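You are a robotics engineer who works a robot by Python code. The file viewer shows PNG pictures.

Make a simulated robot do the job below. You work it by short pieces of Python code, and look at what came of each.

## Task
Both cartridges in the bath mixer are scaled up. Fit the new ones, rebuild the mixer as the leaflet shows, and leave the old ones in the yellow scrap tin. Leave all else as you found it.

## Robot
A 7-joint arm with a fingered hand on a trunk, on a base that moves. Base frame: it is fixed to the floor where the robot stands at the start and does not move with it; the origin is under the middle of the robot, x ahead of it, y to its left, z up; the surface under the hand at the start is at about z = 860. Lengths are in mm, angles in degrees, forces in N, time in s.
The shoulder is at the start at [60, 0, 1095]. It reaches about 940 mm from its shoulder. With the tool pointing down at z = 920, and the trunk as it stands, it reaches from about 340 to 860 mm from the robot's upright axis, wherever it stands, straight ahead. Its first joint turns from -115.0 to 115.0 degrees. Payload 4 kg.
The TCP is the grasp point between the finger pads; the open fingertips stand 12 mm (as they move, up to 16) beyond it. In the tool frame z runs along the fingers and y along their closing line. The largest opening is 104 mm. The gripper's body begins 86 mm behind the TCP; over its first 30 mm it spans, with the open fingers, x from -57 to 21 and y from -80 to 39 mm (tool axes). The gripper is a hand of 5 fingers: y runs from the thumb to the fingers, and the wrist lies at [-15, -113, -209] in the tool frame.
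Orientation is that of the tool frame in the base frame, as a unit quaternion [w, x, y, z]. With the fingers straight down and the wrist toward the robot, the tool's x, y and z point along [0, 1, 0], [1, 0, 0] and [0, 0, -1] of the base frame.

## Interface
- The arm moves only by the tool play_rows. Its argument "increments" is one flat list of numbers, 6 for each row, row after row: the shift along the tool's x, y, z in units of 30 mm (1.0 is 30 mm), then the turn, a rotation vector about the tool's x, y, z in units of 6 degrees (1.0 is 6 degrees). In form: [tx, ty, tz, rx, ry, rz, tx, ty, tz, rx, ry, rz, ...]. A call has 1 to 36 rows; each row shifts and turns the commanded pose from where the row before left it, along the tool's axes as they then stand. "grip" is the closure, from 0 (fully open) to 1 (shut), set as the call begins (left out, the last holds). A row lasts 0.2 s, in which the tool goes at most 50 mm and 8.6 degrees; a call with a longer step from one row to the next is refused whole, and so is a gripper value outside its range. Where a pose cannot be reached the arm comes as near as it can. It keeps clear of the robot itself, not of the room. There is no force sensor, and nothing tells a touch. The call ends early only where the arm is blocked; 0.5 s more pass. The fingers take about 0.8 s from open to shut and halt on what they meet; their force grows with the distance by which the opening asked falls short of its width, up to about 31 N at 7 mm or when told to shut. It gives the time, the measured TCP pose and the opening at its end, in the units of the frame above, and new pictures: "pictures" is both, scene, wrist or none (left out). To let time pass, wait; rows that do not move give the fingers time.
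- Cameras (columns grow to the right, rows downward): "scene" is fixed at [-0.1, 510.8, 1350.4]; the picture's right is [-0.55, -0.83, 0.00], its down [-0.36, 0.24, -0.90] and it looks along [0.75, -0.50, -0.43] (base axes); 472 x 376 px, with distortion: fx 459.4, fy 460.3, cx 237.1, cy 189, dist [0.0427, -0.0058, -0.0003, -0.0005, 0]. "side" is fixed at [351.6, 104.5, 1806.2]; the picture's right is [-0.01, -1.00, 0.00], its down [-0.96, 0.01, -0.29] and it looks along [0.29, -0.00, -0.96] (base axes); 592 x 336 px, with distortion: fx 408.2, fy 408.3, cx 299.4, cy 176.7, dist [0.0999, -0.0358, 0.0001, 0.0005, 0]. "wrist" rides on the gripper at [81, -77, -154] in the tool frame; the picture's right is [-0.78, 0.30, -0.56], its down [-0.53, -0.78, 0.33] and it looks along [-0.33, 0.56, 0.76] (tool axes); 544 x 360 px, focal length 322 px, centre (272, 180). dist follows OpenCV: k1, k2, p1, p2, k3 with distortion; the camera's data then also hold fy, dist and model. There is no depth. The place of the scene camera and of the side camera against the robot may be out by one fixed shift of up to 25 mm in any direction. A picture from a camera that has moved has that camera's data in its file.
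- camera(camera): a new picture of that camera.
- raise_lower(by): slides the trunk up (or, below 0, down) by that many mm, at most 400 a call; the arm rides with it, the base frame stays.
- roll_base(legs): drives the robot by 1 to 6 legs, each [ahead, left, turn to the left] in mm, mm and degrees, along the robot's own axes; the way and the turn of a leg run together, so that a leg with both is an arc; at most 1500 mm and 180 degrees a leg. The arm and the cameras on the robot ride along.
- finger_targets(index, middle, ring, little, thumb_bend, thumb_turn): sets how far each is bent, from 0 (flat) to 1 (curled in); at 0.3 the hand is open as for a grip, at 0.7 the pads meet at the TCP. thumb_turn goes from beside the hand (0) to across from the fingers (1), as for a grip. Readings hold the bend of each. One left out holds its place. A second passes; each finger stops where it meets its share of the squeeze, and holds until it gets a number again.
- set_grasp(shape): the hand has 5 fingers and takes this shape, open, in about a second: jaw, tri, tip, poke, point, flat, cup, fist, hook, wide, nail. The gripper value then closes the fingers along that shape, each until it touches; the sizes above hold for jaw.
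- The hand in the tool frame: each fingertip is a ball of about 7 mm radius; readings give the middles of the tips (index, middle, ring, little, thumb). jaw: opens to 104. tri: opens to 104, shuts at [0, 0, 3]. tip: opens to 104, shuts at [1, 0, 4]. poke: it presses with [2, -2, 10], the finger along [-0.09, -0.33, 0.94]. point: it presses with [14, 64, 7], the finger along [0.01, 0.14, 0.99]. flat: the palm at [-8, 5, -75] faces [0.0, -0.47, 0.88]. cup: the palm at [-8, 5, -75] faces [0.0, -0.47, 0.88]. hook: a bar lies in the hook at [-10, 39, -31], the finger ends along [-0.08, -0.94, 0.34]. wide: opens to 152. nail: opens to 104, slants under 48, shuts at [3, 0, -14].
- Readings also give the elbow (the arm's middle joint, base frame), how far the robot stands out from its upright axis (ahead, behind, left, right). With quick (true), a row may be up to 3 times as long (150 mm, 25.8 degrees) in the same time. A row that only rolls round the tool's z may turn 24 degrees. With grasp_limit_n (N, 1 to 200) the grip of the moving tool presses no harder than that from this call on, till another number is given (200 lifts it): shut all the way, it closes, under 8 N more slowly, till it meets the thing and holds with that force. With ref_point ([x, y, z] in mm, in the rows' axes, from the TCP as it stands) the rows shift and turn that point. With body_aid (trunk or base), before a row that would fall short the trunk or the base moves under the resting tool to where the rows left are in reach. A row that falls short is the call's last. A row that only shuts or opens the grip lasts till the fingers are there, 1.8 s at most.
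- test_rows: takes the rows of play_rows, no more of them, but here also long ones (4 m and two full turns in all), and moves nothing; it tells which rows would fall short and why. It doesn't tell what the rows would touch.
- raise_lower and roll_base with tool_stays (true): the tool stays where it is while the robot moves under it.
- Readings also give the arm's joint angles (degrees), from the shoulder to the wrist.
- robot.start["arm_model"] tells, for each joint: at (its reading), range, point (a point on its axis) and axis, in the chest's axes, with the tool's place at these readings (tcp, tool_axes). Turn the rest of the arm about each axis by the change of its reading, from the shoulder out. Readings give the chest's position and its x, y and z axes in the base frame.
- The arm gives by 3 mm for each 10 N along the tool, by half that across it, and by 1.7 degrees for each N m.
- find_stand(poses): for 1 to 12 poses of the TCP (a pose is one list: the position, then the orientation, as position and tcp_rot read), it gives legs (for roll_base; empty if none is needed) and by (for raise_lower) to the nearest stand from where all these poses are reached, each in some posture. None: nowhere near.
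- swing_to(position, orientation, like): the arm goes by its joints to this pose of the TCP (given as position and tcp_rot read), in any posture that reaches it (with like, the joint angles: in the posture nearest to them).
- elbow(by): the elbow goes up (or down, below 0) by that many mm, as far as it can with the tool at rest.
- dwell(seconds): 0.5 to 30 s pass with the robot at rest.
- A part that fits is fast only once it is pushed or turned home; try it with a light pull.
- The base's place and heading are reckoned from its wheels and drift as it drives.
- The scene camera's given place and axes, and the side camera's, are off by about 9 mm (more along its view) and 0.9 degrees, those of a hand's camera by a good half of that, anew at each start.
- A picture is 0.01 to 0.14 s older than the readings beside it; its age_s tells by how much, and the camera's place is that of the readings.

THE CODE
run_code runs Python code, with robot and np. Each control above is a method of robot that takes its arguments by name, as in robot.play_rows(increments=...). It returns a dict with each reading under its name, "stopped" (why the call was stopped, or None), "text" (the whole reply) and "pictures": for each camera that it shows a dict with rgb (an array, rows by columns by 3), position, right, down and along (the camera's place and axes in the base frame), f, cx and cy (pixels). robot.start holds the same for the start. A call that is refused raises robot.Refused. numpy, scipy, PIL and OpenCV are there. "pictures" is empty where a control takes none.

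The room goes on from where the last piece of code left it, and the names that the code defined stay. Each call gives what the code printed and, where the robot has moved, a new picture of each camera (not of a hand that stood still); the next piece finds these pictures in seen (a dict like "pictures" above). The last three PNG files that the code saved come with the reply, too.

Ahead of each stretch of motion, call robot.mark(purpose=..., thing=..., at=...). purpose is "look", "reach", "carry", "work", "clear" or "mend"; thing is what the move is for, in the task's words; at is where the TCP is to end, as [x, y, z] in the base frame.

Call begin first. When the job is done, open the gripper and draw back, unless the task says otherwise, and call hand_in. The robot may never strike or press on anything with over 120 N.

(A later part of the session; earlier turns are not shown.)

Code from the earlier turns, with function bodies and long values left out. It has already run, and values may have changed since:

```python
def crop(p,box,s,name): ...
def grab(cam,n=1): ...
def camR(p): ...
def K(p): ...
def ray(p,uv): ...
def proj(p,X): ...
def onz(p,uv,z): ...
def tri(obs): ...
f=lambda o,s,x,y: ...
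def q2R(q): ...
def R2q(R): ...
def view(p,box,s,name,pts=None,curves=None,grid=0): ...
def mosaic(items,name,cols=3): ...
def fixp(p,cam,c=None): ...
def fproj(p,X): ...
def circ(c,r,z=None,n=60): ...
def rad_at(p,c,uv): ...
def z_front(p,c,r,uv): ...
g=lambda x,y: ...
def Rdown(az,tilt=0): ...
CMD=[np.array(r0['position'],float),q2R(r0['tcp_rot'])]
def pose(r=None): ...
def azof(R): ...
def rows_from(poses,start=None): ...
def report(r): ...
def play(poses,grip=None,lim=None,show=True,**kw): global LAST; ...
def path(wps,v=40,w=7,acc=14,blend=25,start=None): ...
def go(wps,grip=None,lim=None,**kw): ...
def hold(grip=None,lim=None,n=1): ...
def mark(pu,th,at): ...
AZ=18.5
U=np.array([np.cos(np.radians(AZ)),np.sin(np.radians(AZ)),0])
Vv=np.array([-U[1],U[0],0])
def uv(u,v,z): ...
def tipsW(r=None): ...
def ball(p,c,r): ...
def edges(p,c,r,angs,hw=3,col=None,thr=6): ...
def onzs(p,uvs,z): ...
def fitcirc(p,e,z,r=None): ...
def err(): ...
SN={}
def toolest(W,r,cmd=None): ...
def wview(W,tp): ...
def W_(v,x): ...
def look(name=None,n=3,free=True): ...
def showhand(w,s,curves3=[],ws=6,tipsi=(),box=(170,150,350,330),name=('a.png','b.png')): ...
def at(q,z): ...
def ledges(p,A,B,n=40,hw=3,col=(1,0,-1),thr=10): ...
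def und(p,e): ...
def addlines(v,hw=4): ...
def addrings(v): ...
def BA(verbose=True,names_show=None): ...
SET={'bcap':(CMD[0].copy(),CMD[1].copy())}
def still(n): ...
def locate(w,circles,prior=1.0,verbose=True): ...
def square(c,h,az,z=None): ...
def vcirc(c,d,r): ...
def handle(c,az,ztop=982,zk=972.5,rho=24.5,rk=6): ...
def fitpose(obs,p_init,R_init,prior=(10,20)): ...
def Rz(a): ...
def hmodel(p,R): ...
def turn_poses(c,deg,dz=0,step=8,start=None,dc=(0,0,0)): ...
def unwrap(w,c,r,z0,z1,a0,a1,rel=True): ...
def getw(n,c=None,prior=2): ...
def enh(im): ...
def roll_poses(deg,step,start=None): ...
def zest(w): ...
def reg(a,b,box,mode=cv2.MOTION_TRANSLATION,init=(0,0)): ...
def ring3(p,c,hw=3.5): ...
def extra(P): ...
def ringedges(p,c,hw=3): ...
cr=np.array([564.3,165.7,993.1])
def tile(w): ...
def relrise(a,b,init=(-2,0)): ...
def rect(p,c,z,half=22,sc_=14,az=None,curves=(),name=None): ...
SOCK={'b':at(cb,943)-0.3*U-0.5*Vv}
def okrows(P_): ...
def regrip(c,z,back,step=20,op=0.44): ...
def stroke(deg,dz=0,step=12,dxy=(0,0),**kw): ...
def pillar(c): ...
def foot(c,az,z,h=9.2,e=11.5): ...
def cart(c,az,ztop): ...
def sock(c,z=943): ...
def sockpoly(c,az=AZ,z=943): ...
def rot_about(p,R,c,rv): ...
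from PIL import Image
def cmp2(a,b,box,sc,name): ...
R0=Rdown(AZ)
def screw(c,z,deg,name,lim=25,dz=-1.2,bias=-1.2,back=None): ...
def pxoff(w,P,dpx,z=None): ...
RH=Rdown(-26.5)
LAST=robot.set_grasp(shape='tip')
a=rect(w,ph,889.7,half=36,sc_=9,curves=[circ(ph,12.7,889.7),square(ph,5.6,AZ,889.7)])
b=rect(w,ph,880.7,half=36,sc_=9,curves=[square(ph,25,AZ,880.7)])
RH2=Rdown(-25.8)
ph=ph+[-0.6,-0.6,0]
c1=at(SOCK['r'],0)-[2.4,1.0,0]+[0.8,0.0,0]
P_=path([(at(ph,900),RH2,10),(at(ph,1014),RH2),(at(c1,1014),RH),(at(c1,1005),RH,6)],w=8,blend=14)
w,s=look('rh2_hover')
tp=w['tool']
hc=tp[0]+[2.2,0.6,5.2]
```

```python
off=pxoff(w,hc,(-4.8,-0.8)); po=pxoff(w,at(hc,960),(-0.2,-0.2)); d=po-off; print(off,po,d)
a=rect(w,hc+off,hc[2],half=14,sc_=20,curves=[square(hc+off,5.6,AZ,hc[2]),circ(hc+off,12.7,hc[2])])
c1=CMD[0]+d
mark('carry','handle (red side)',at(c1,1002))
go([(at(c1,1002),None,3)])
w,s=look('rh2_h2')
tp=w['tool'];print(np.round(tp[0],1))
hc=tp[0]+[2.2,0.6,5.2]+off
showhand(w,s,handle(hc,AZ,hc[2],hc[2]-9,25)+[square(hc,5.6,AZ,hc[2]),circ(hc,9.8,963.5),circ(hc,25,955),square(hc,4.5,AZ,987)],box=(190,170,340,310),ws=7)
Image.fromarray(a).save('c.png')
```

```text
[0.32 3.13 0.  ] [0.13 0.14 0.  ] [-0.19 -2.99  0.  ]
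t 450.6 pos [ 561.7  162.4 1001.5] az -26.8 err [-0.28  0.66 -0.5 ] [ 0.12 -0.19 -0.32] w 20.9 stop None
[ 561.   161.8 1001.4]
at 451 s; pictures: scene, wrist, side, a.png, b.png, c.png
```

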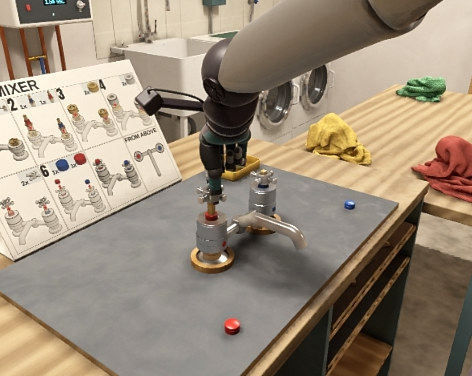

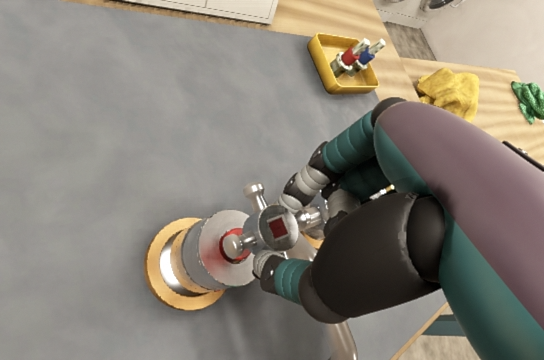

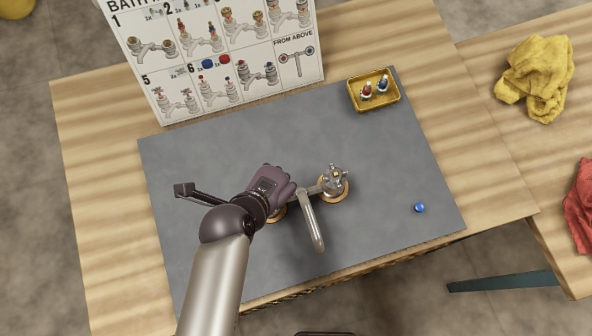

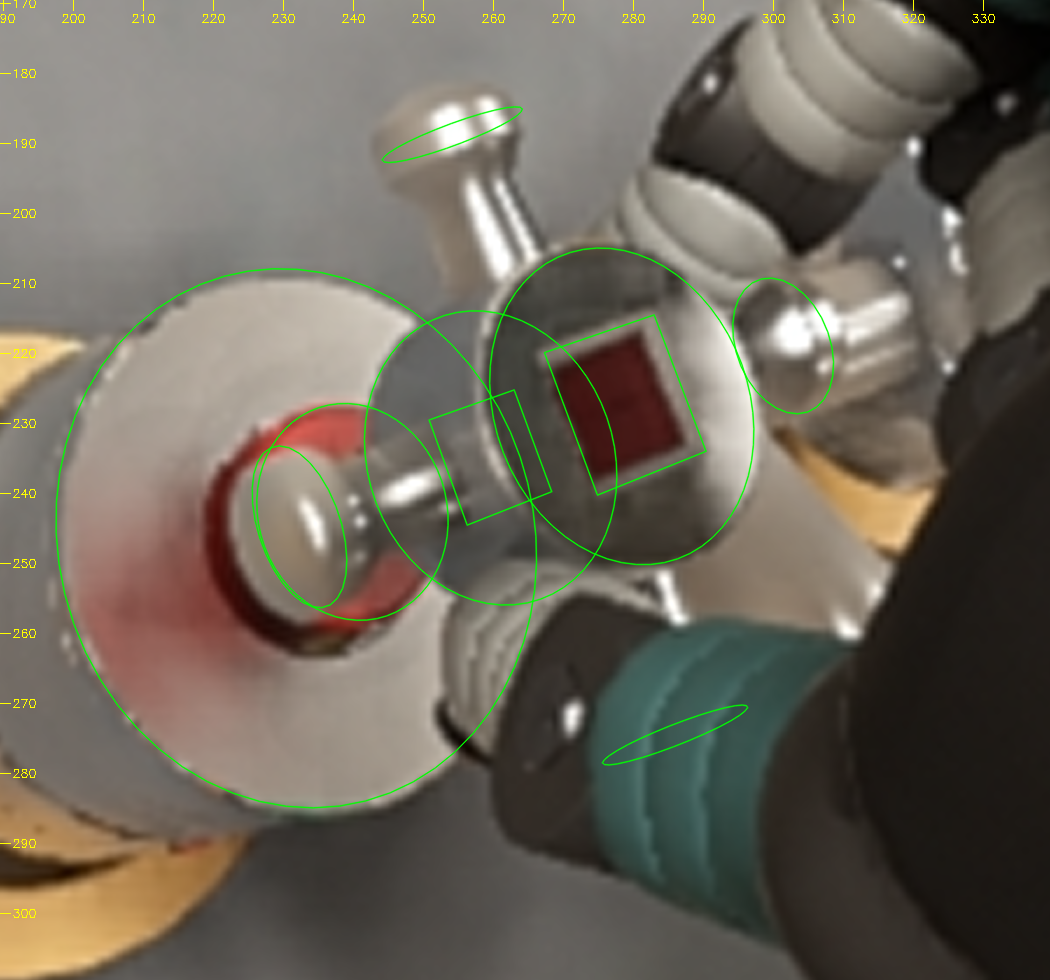

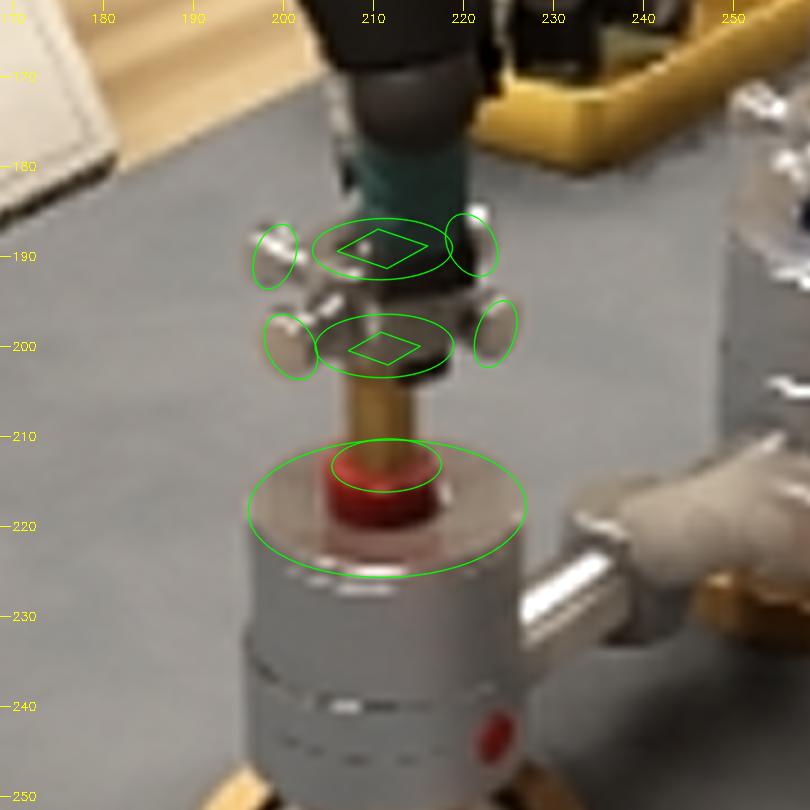

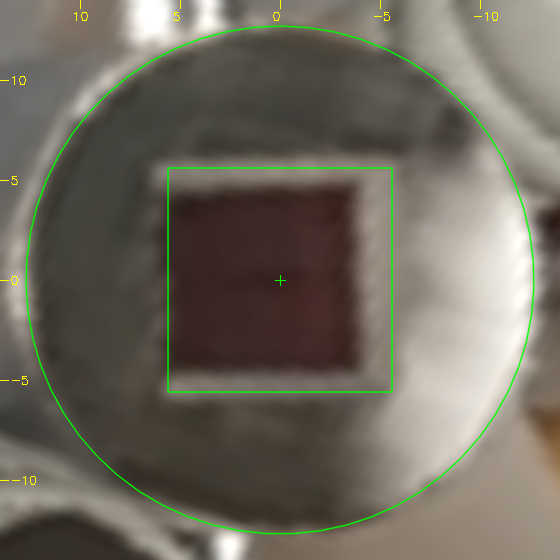

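```python
ca=CMD[0]+[2.2,0.6,0]+off
p1,R1=rot_about(CMD[0],CMD[1],ca,[0,0,-1.8])
print(p1,azof(R1))
p1=p1+pxoff(w,at(hc,960),(0.3,0.5))
mark('work','handle (red side)',at(p1,976))
go([(at(p1,1001),R1,2),(at(p1,995),None,2.2)],blend=1)
w,s=look('rh2_in1',free=False)
sh=reg(SN['rh2_h2'][0],SN['rh2_in1'][0],(262,205,298,250))
print(sh,np.round(w['tool'][0],1))
assert np.linalg.norm(sh[0])<1.5 and w['tool'][0][2]<996
go([(at(p1,980),None,4),(at(p1,973.5),None,2)],blend=1)
w,s=look('rh2_in2',free=False)
tp=w['tool'];print(np.round(tp[0],1),LAST['fingertips'])
cmp2(SN['bh2_in2'][0],w,(200,160,360,320),4,'a.png')
q=np.ravel(fproj(s,np.array([at(cr,970)]))).astype(int)
cmp2(SN['rh_pre'][1],s,(q[0]-25,q[1]-25,q[0]+25,q[1]+30),12,'b.png')
```

```text
[ 561.86  161.83 1002.  ] -28.299999999999994
t 451.8 pos [560.2 162.8 994.3] az -28.5 err [-1.34  1.17 -0.7 ] [ 0.    0.   -0.21] w 20.9 stop None
(array([-0.3 , -0.59]), 0.978) [559.6 162.4 994.2]
t 453.4 pos [562.  162.1 975.8] az -28.5 err [0.46 0.47 2.3 ] [ 0.12 -0.2  -0.21] w 20.9 stop None
[560.8 161.4 975.1] [[0.4, 16.9, 4.5], [-9.4, -3.7, -59.0], [-24.9, -5.3, -66.0], [-37.0, -5.4, -70.0], [0.8, -16.6, 2.7]]
at 453 s; pictures: scene, wrist, side, a.png, b.png
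```

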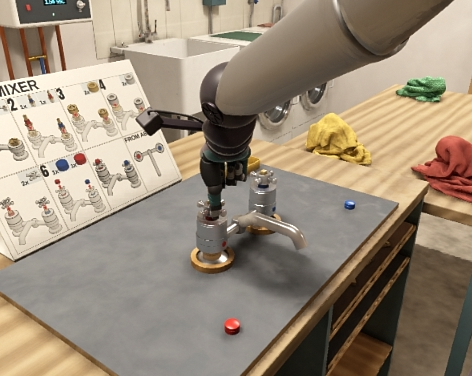

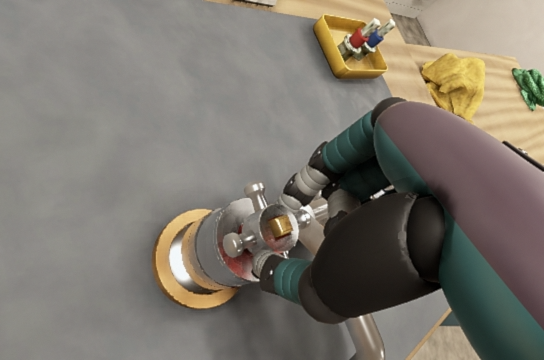

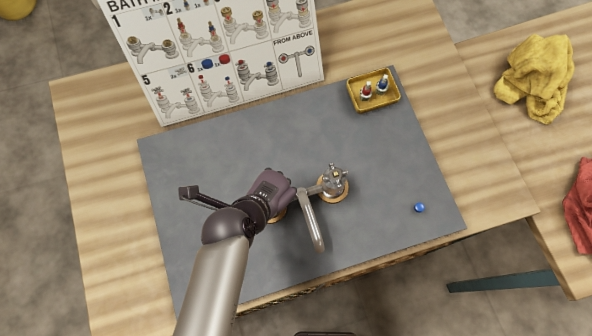

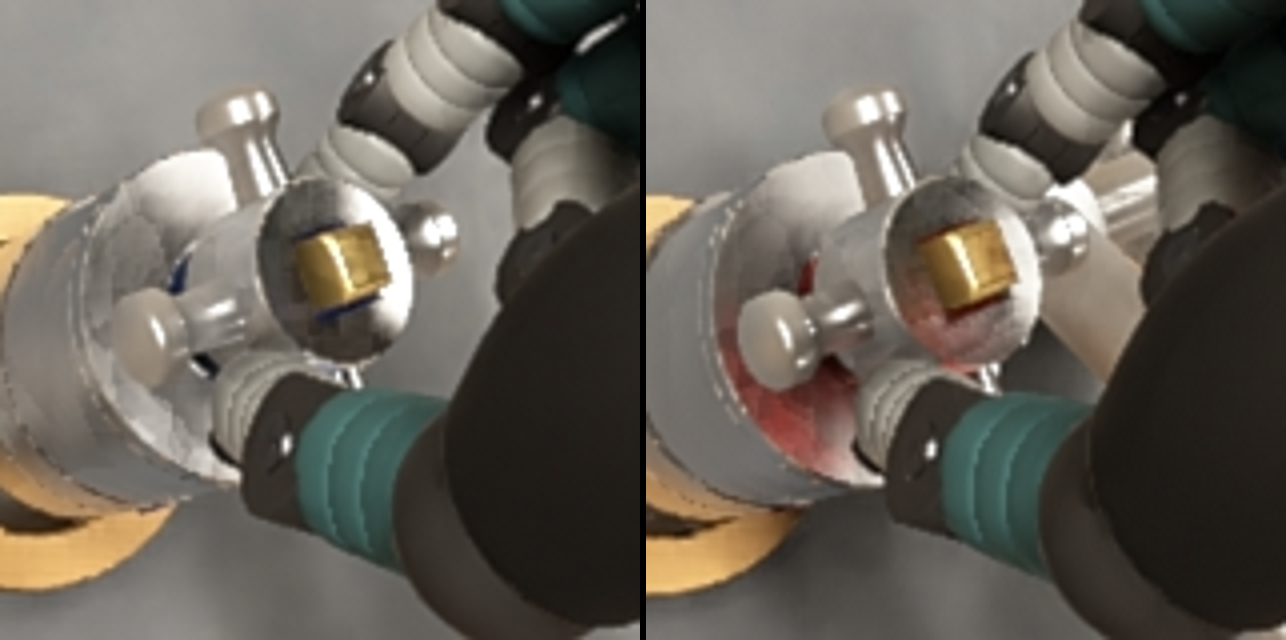

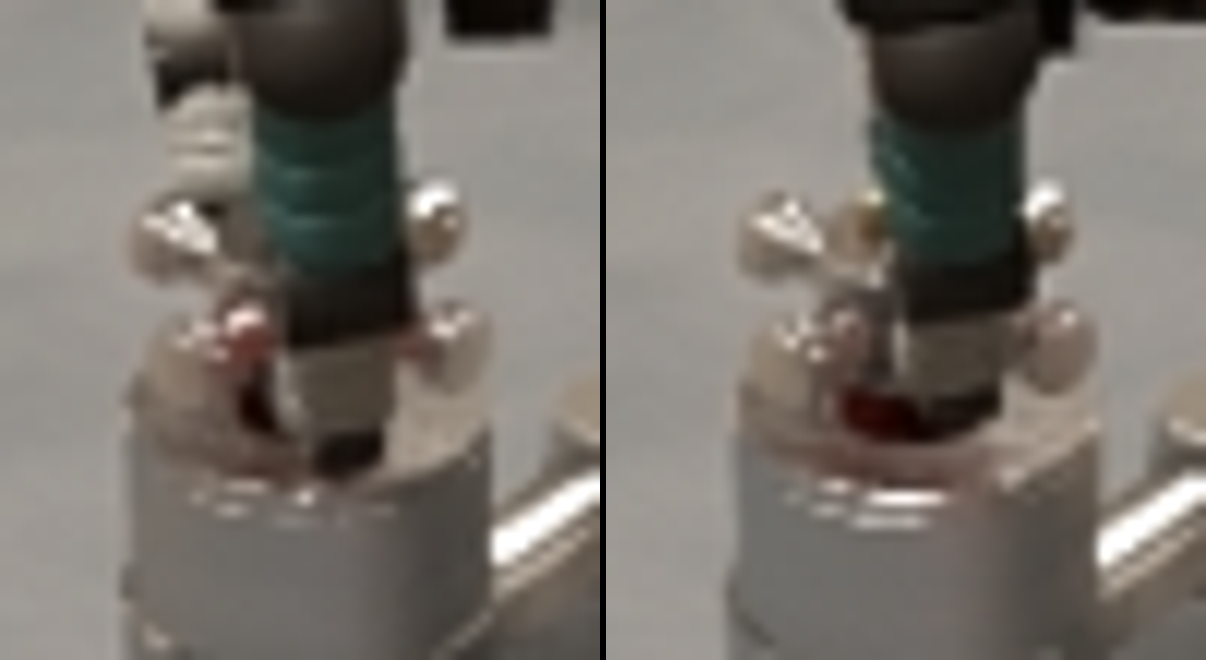

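```python
for k in ['w2','bcap_grip','bcap_up','bcap_down','bcap_rel','w4','rcap_grip','rcap_up','rcap_down','rcap_rel']:
    W=SN[k][0]
    try: print(k,np.round(W['cmd'][0],1),round(azof(W['cmd'][1]),1),np.round(W['tool'][0],1),W['r']['width'],W['r']['shape'],W['r']['fingertips'][0],W['r']['fingertips'][1],W['r']['fingertips'][4])
    except Exception as e: print(k,e)
Image.fromarray(np.vstack([np.hstack([view(SN[k][0],(220,180,340,300),3,None,grid=10) for k in ks]) for ks in (('bcap_grip','bcap_up','bcap_down','bcap_rel'),('rcap_grip','rcap_up','rcap_down','rcap_rel'))])).save('a.png')
wv=fixp(SN['rs2_pre'][0],'wrist'); pc=SET['rcap'][0]
a=rect(wv,pc,883.7,half=22,sc_=14,curves=[circ(pc,10.6,883.7),circ(pc,10.6,871.7)])
Image.fromarray(a).save('b.png')
view(SN['rs2_pre'][0],(95,150,165,215),12,'c.png',grid=10);
```

```text
w2 'cmd'
bcap_grip [611.5  23.3 991.8] 18.5 [611.3  23.1 992.3] 12.8 tri [9.9, 12.2, 3.7] [-9.0, 13.8, 3.9] [-1.0, -15.6, 1.3]
bcap_up [ 611.5   23.3 1017.8] 18.5 [ 611.1   22.4 1017.1] 12.8 tri [9.3, 12.1, 4.2] [-8.9, 11.9, 2.7] [-0.5, -16.4, 1.7]
bcap_down [ 561.3 -173.   882. ] 18.5 [ 561.8 -174.7  883.5] 13.3 tri [9.1, 11.3, 4.4] [-8.9, 11.9, 2.7] [-0.5, -16.2, 1.6]
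bcap_rel [ 561.3 -173.   882. ] 18.5 [ 562.2 -175.1  882.5] 30.5 tri [8.3, 23.9, 3.1] [-8.8, 17.3, 1.8] [1.1, -12.0, 0.2]
w4 [564.1 165.3 992. ] 18.5 [564.2 165.7 990.9] 37.5 tri [8.5, 26.3, 4.3] [-8.5, 26.7, 4.1] [-0.3, -27.7, 2.7]
rcap_grip [564.1 165.3 994. ] 18.5 [564.7 166.1 991.9] 12.8 tri [8.7, 11.3, 4.5] [-8.9, 14.0, 3.3] [0.1, -14.8, 2.3]
rcap_up [ 564.1  165.3 1020. ] 18.5 [ 564.1  165.6 1020. ] 11.5 tri [9.4, 10.5, 3.8] [-10.0, 12.5, 2.8] [0.5, -13.3, 2.0]
rcap_down [409.  234.8 885. ] 18.5 [408.3 235.3 885.2] 11.9 tri [9.5, 9.2, 3.8] [-10.0, 12.5, 2.8] [-0.5, -14.5, 2.0]
rcap_rel [409.  234.8 884. ] 18.5 [409.  234.5 884.5] 34.2 tri [9.1, 23.1, 4.8] [-9.4, 23.3, 3.9] [-0.4, -23.9, 2.1]
at 453 s; pictures: a.png, b.png, c.png
```

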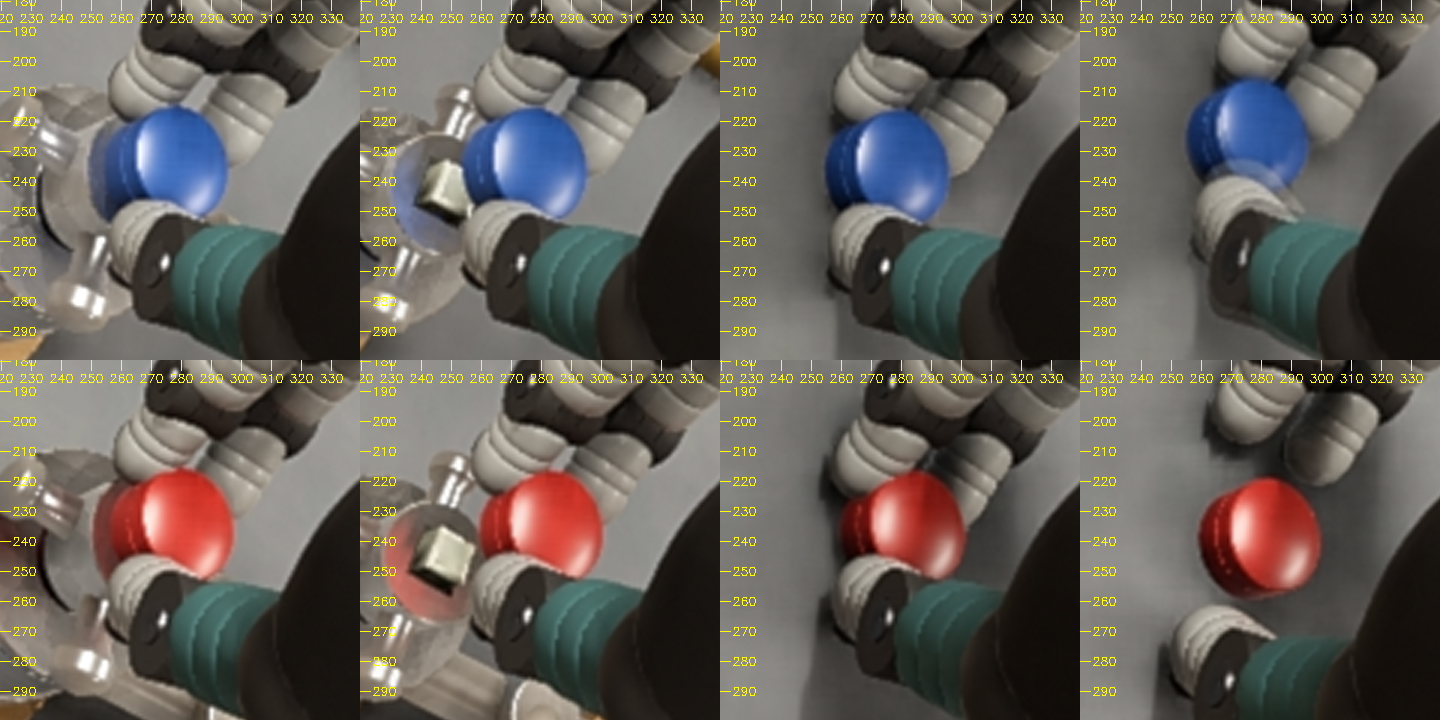

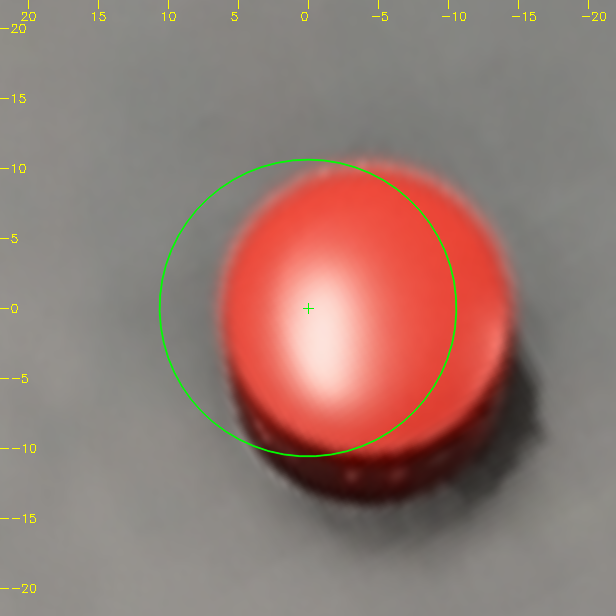

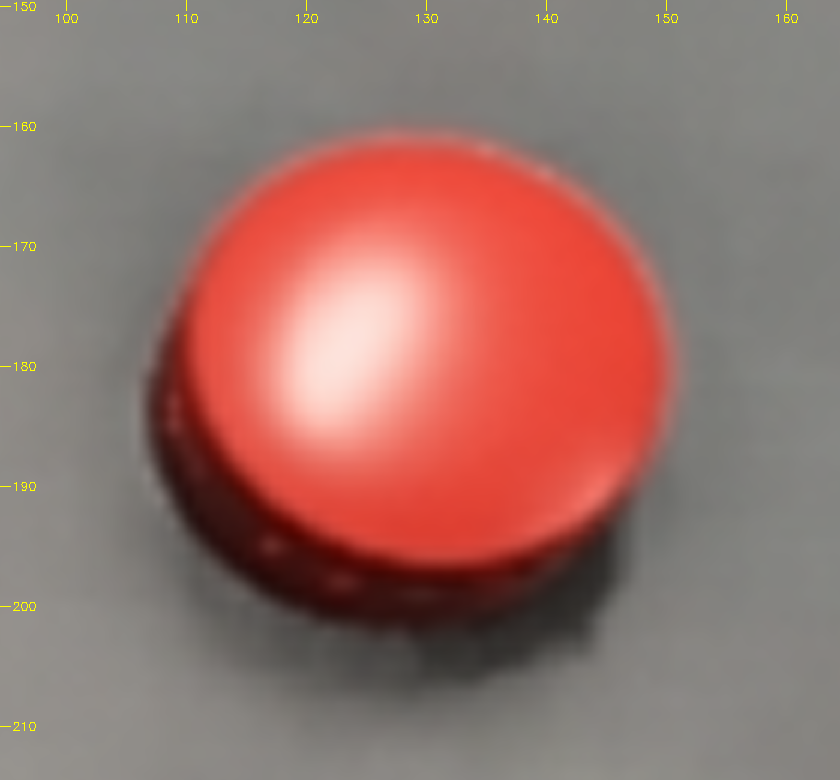

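```python
mark('clear','handle (red side)',at(CMD[0],1010))
play([(at(CMD[0],976)+[0.2,0.6,0],CMD[1])]*3,grip=0.58)
w,s=look('rh2_rel',free=False)
pc=np.array([410.3,232.0,0])
mark('reach','red cap',at(pc,901))
P_=path([(at(CMD[0],1012),CMD[1],18),(at(pc,1000),R0),(at(pc,940),R0)],blend=18)
okrows(P_); play(P_)
LAST=robot.set_grasp(shape='tri')
go([(at(pc,901),R0,14)],grip=0.64)
w,s=look('rc2_pre')
print(np.round(w['tool'][0],1),LAST['fingertips'])
cmp2(SN['bh2_rel'][0],SN['rh2_rel'][0],(200,160,360,320),4,'b.png')
rect(w,pc,881.5,half=24,sc_=18,name='c.png',curves=[circ(pc,10.6,881.5)]);
view(w,(220,190,320,290),9,'a.png',curves=[fproj(w,circ(pc,10.6,881.5)),fproj(w,circ(pc,10.6,871.7))],grid=10);
```

```text
t 454.5 pos [560.9 161.5 974.8] az -28.4 err [-0.84 -0.73 -1.2 ] [-0.06  0.1  -0.11] w 43.0 stop None
t 457.7 pos [409.7 233.1 939.8] az 18.2 err [-0.6  1.1 -0.2] [ 0.13  0.19 -0.27] w 44.0 stop None
t 460.1 pos [409.7 231.3 900.7] az 18.2 err [-0.6 -0.7 -0.3] [ 0.13  0.19 -0.27] w 38.2 stop None
[410.4 231.4 900.5] [[7.7, 26.1, 4.0], [-8.5, 26.0, 4.5], [-25.0, -6.9, -55.9], [-37.1, -8.1, -61.4], [0.1, -26.9, 3.1]]
at 460 s; pictures: scene, wrist, side, b.png, c.png, a.png
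```

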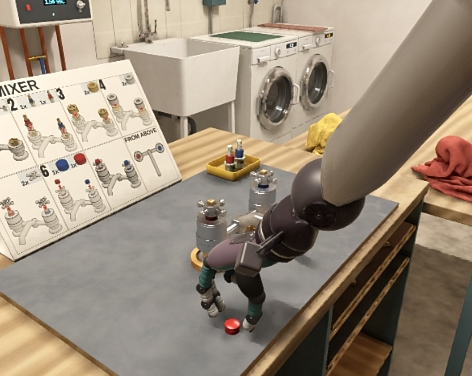

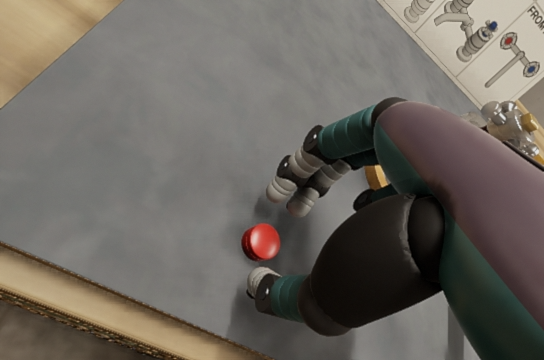

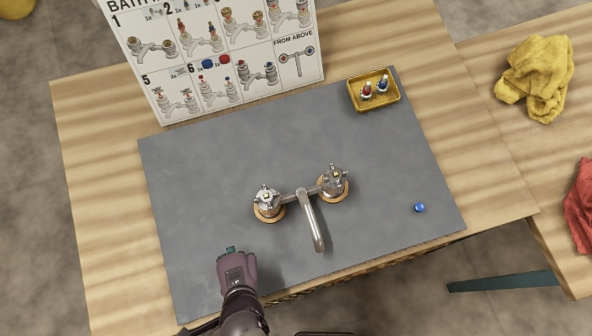

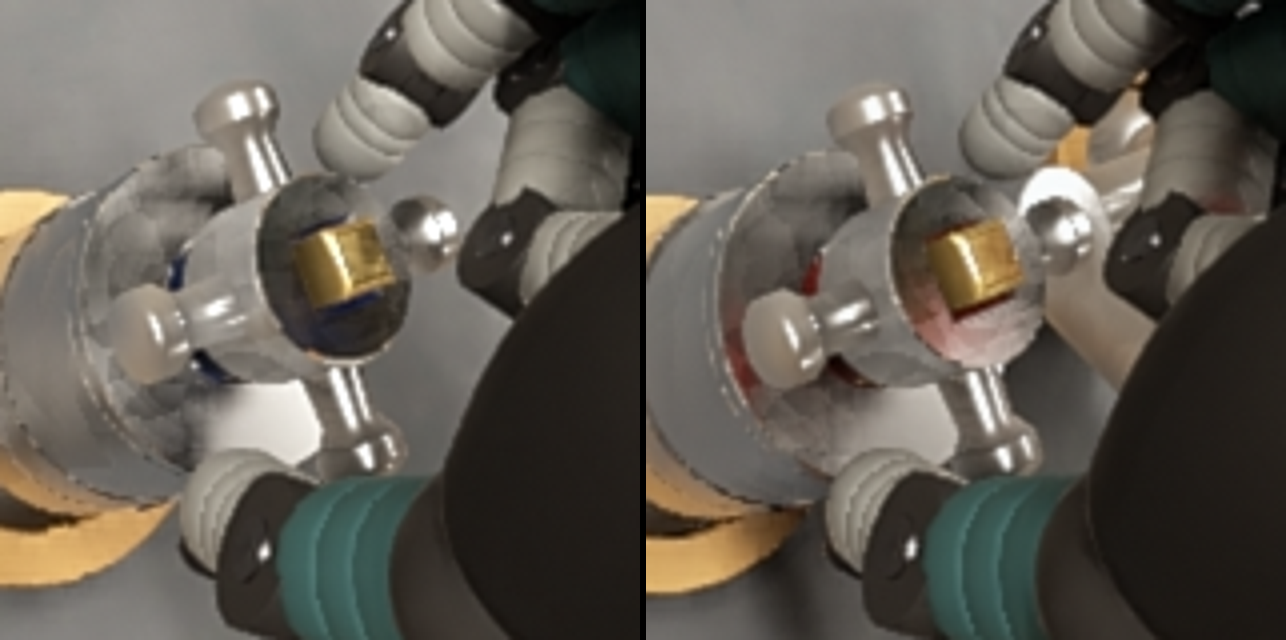

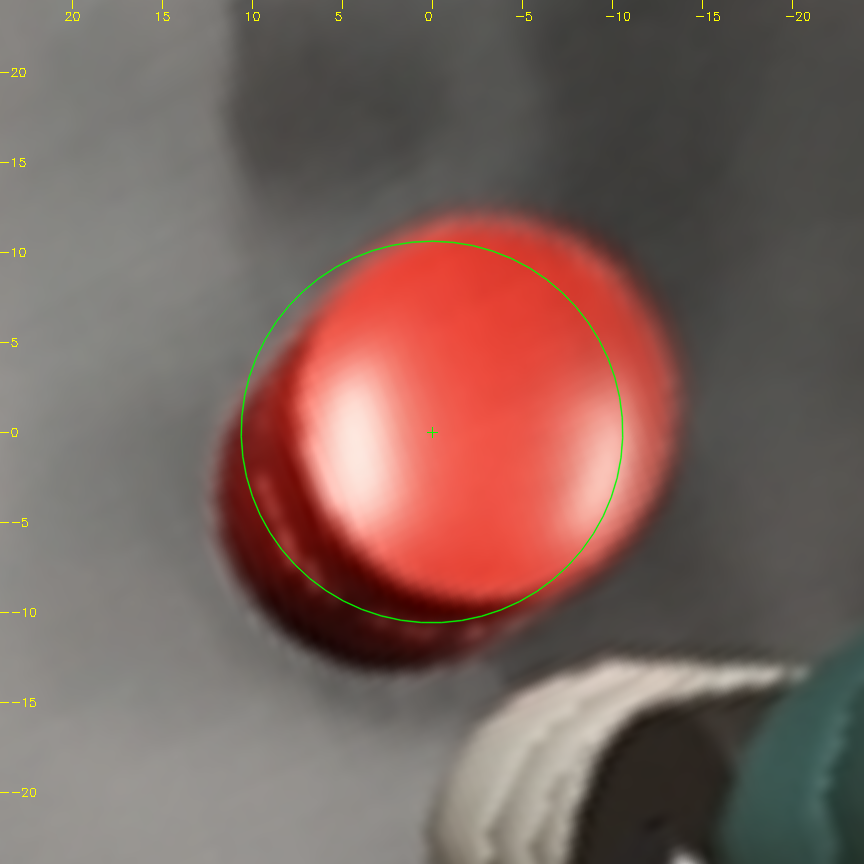

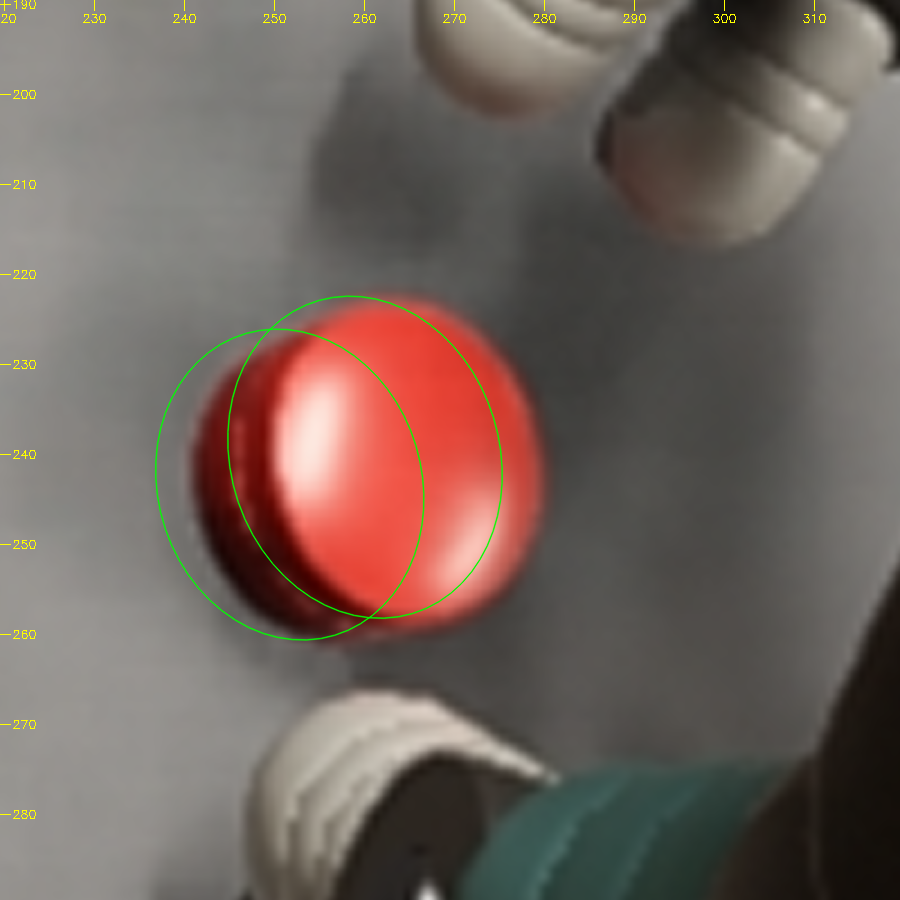

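```python
pc=pc+1.2*U-1.5*Vv
mark('reach','red cap',at(pc,884))
go([(at(pc,890),R0,7),(at(pc,884.5),R0,3)],blend=2)
hold(grip=1,lim=12)
w,s=look('rc2_grip',free=False)
print(LAST['width'],LAST['fingertips'],np.round(w['tool'][0],1))
cmp2(SN['rcap_up'][0],w,(220,180,340,300),5,'c.png')
```

```text
t 461.2 pos [411.7 232.1 883.6] az 18.2 err [-0.21  1.14 -0.9 ] [ 0.13  0.19 -0.27] w 37.8 stop None
t 462.1 pos [410.3 231.4 883.9] az 18.2 err [-1.61  0.44 -0.6 ] [ 0.01  0.41 -0.27] w 19.9 stop None
19.9 [[7.9, 14.4, 3.6], [-8.2, 15.4, 4.5], [-25.0, -6.9, -55.9], [-37.1, -8.1, -61.4], [-0.7, -25.7, 3.7]] [409.7 231.1 884.6]
at 462 s; pictures: scene, wrist, side, c.png
```

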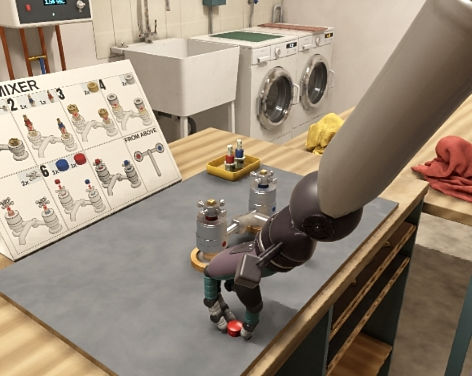

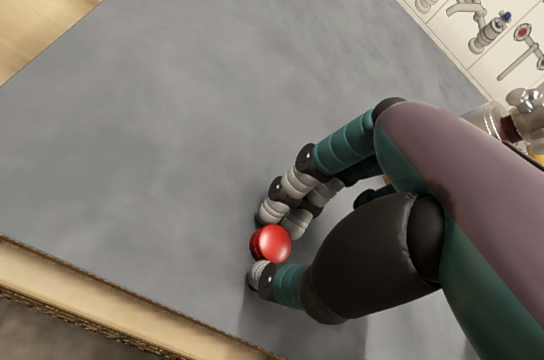

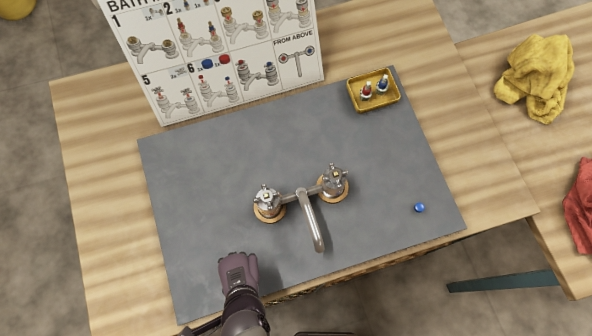

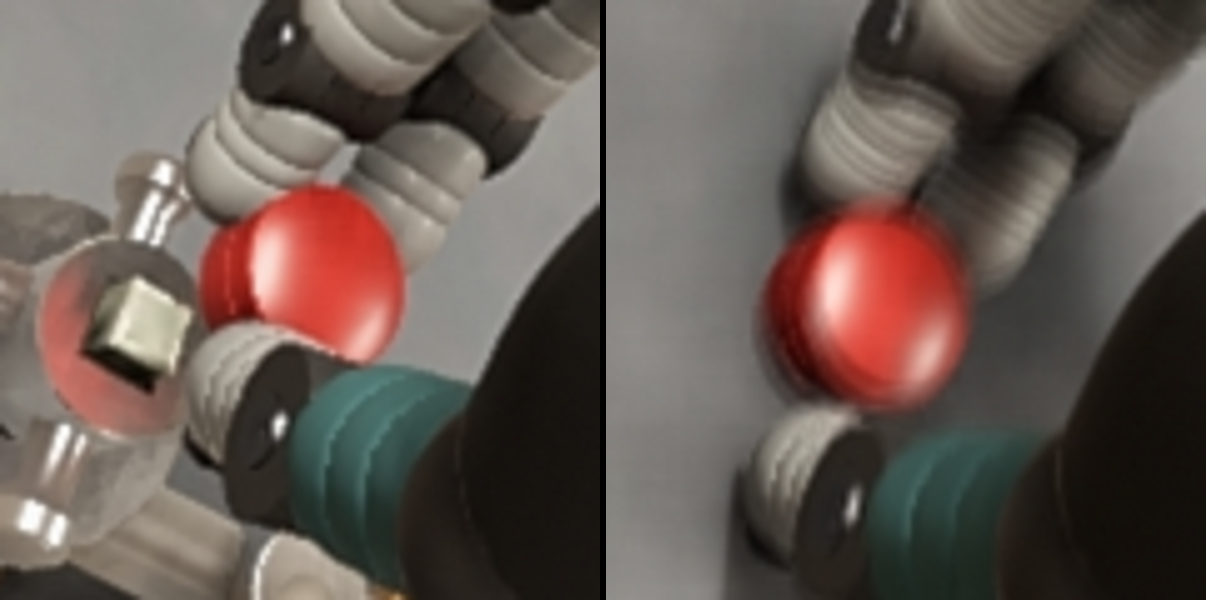

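```python
r=robot.camera(camera='wrist'); print({k:r[k] for k in r if k in('position','width','fingertips','bend','time_s')})
w,s=look('rc2_grip2',free=False)
cmp2(SN['rcap_up'][0],w,(220,180,340,300),5,'c.png')
q=np.ravel(fproj(s,np.array([at(pc,880)]))).astype(int)
view(s,(q[0]-35,q[1]-35,q[0]+35,q[1]+20),14,'b.png',curves=[fproj(s,circ(pc,10.6,871.7))]);
```

```text
{}
at 462 s; pictures: c.png, b.png
```

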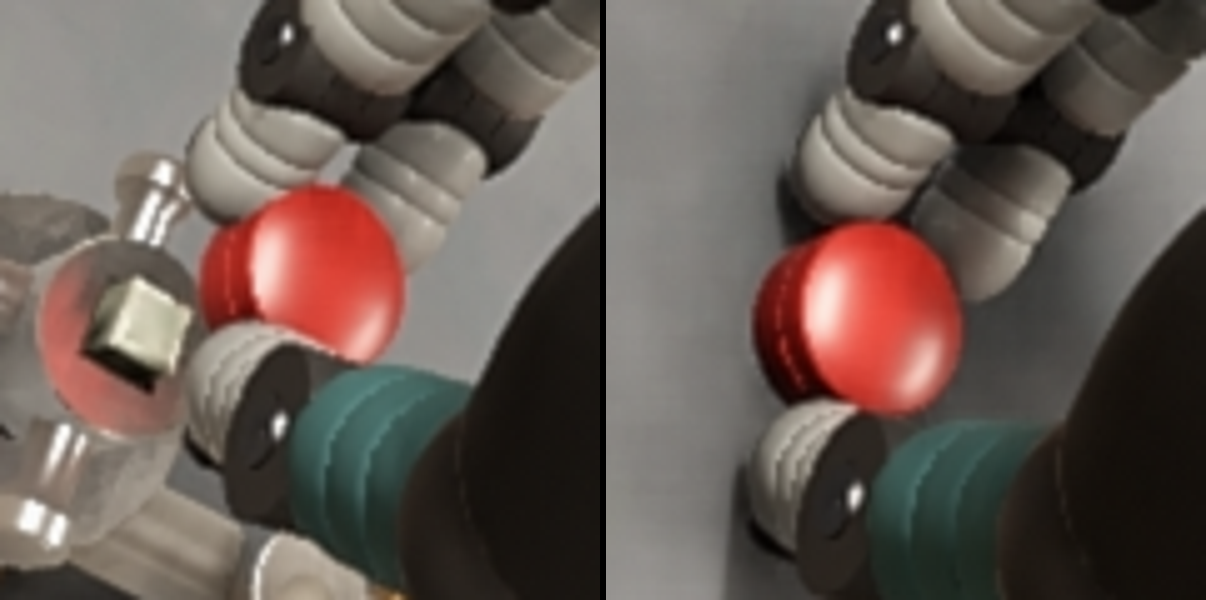

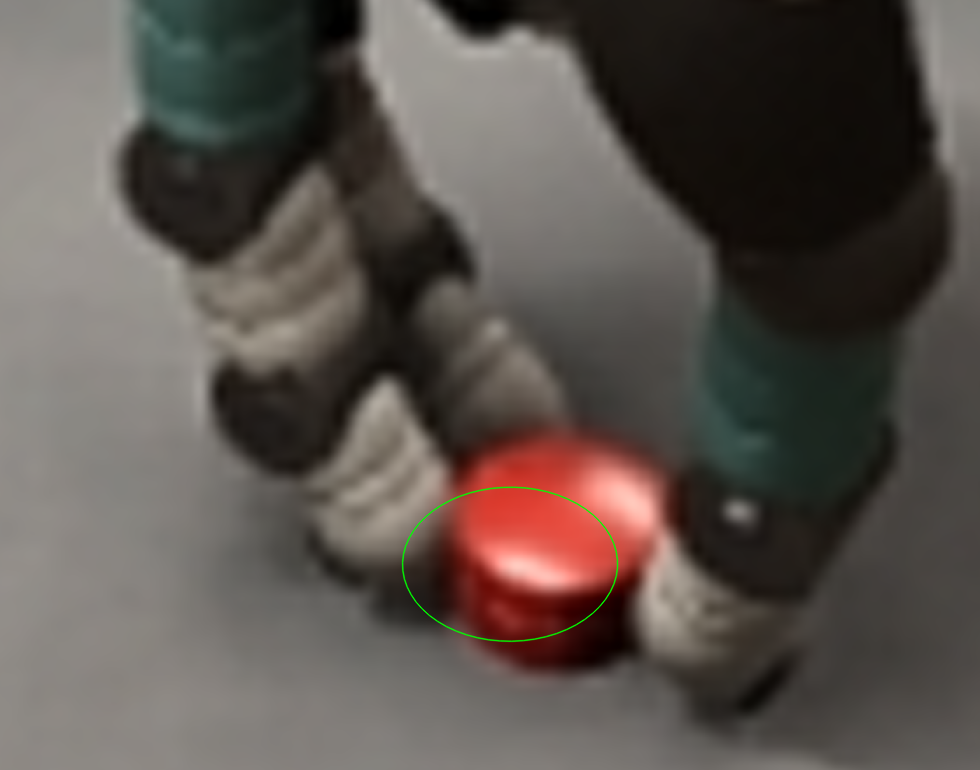

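```python
mark('reach','red cap',at(pc,885))
play([(at(pc,885.6),R0)]*4)
w,s=look('rc2_grip3',free=False)
print(LAST['width'],LAST['fingertips'],np.round(w['tool'][0],1))
cmp2(SN['rcap_up'][0],w,(220,180,340,300),5,'c.png')
view(s,(q[0]-35,q[1]-35,q[0]+35,q[1]+20),14,'b.png',curves=[fproj(s,circ(pc,10.6,871.7))]);
```

```text
t 463.6 pos [411.9 232.4 884.7] az 18.2 err [-0.01  1.44 -0.9 ] [ 0.16  0.03 -0.27] w 6.7 stop None
6.7 [[9.5, 7.9, 4.3], [-9.2, 8.4, 3.7], [-24.1, -7.0, -63.6], [-36.0, -7.6, -67.9], [0.7, -19.0, 4.5]] [411.3 231.8 884.9]
at 464 s; pictures: scene, wrist, side, c.png, b.png
```

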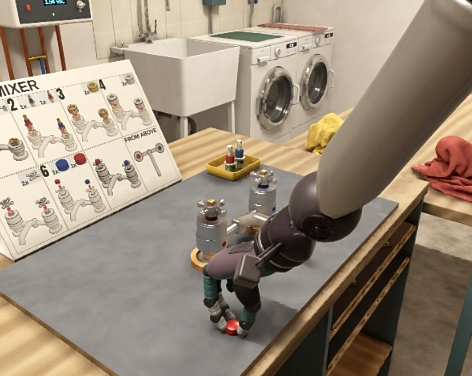

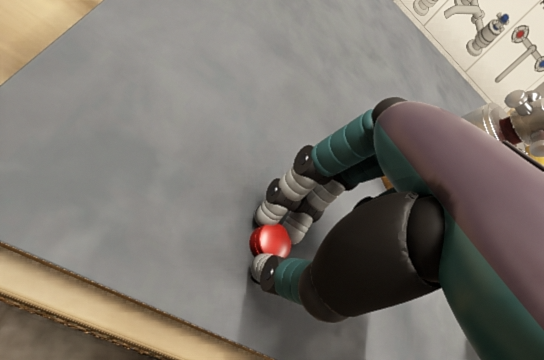

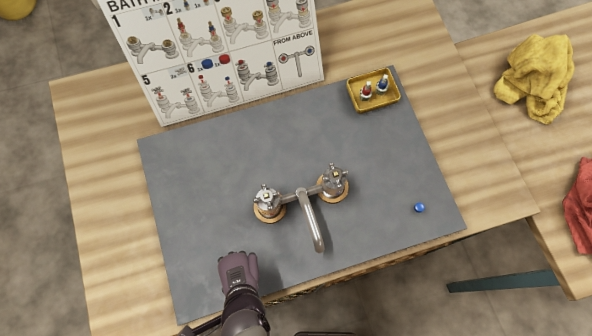

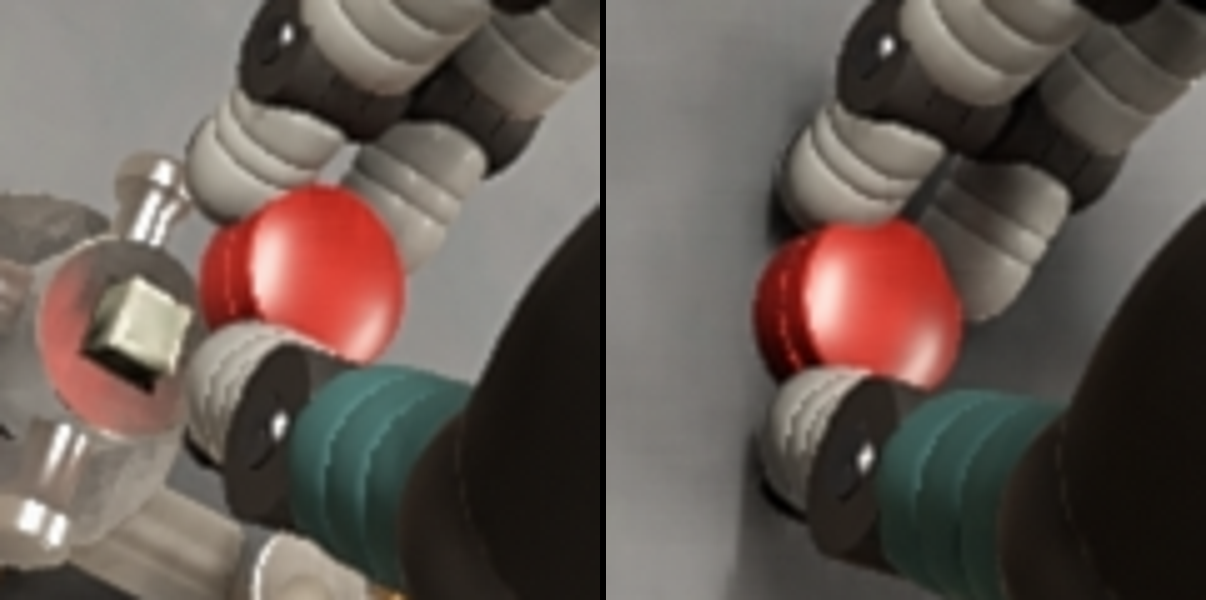

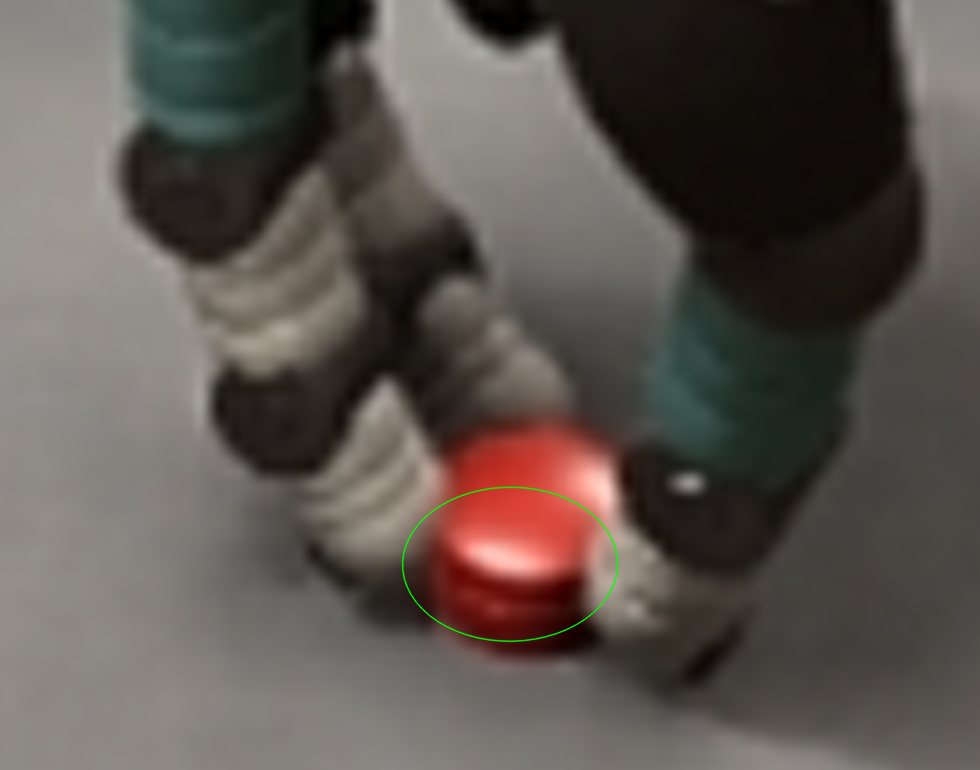

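```python
c1=at(SOCK['r'],0)+4.3*U+0.3*Vv+[0.6,-0.3,0]
mark('carry','red cap',at(c1,1005))
go([(at(pc,897),R0,5)])
w,s=look('rc2_up')
sh=reg(SN['rc2_grip3'][0],SN['rc2_up'][0],(254,226,290,252)); print(sh,LAST['width'])
assert np.linalg.norm(sh[0])<3 and sh[1]>0.8
P_=path([(at(pc,1016),R0),(at(c1,1016),R0),(at(c1,1005.5),R0,6)],blend=16)
okrows(P_); play(P_)
w,s=look('rc2_hover')
tp=w['tool'];print(np.round(tp[0],1),azof(tp[1]),LAST['fingertips'])
kc=tp[0]-4.3*U-0.3*Vv+[0,0,-13.2]
showhand(w,s,[circ(kc,10.6,kc[2]),circ(kc,10.6,kc[2]+10.3),circ(kc,12.7,981.3),square(kc,4.5,AZ,987),circ(kc,25,955)],box=(190,180,320,300),ws=8)
```

```text
t 464.8 pos [410.4 231.3 896.2] az 18.2 err [-1.51  0.34 -0.8 ] [ 0.16  0.03 -0.27] w 6.7 stop None
(array([-0.43,  0.05]), 0.995) 6.7
t 467.6 pos [ 569.   167.2 1004.6] az 18.2 err [ 0.66  0.12 -0.9 ] [ 0.16  0.03 -0.27] w 7.6 stop None
[ 569.   167.5 1005. ] 18.29199700658312 [[9.5, 7.9, 4.3], [-8.6, 7.6, 4.4], [-25.9, -4.2, -65.5], [-37.9, -5.4, -70.8], [0.7, -19.0, 4.5]]
at 468 s; pictures: scene, wrist, side, a.png, b.png
```

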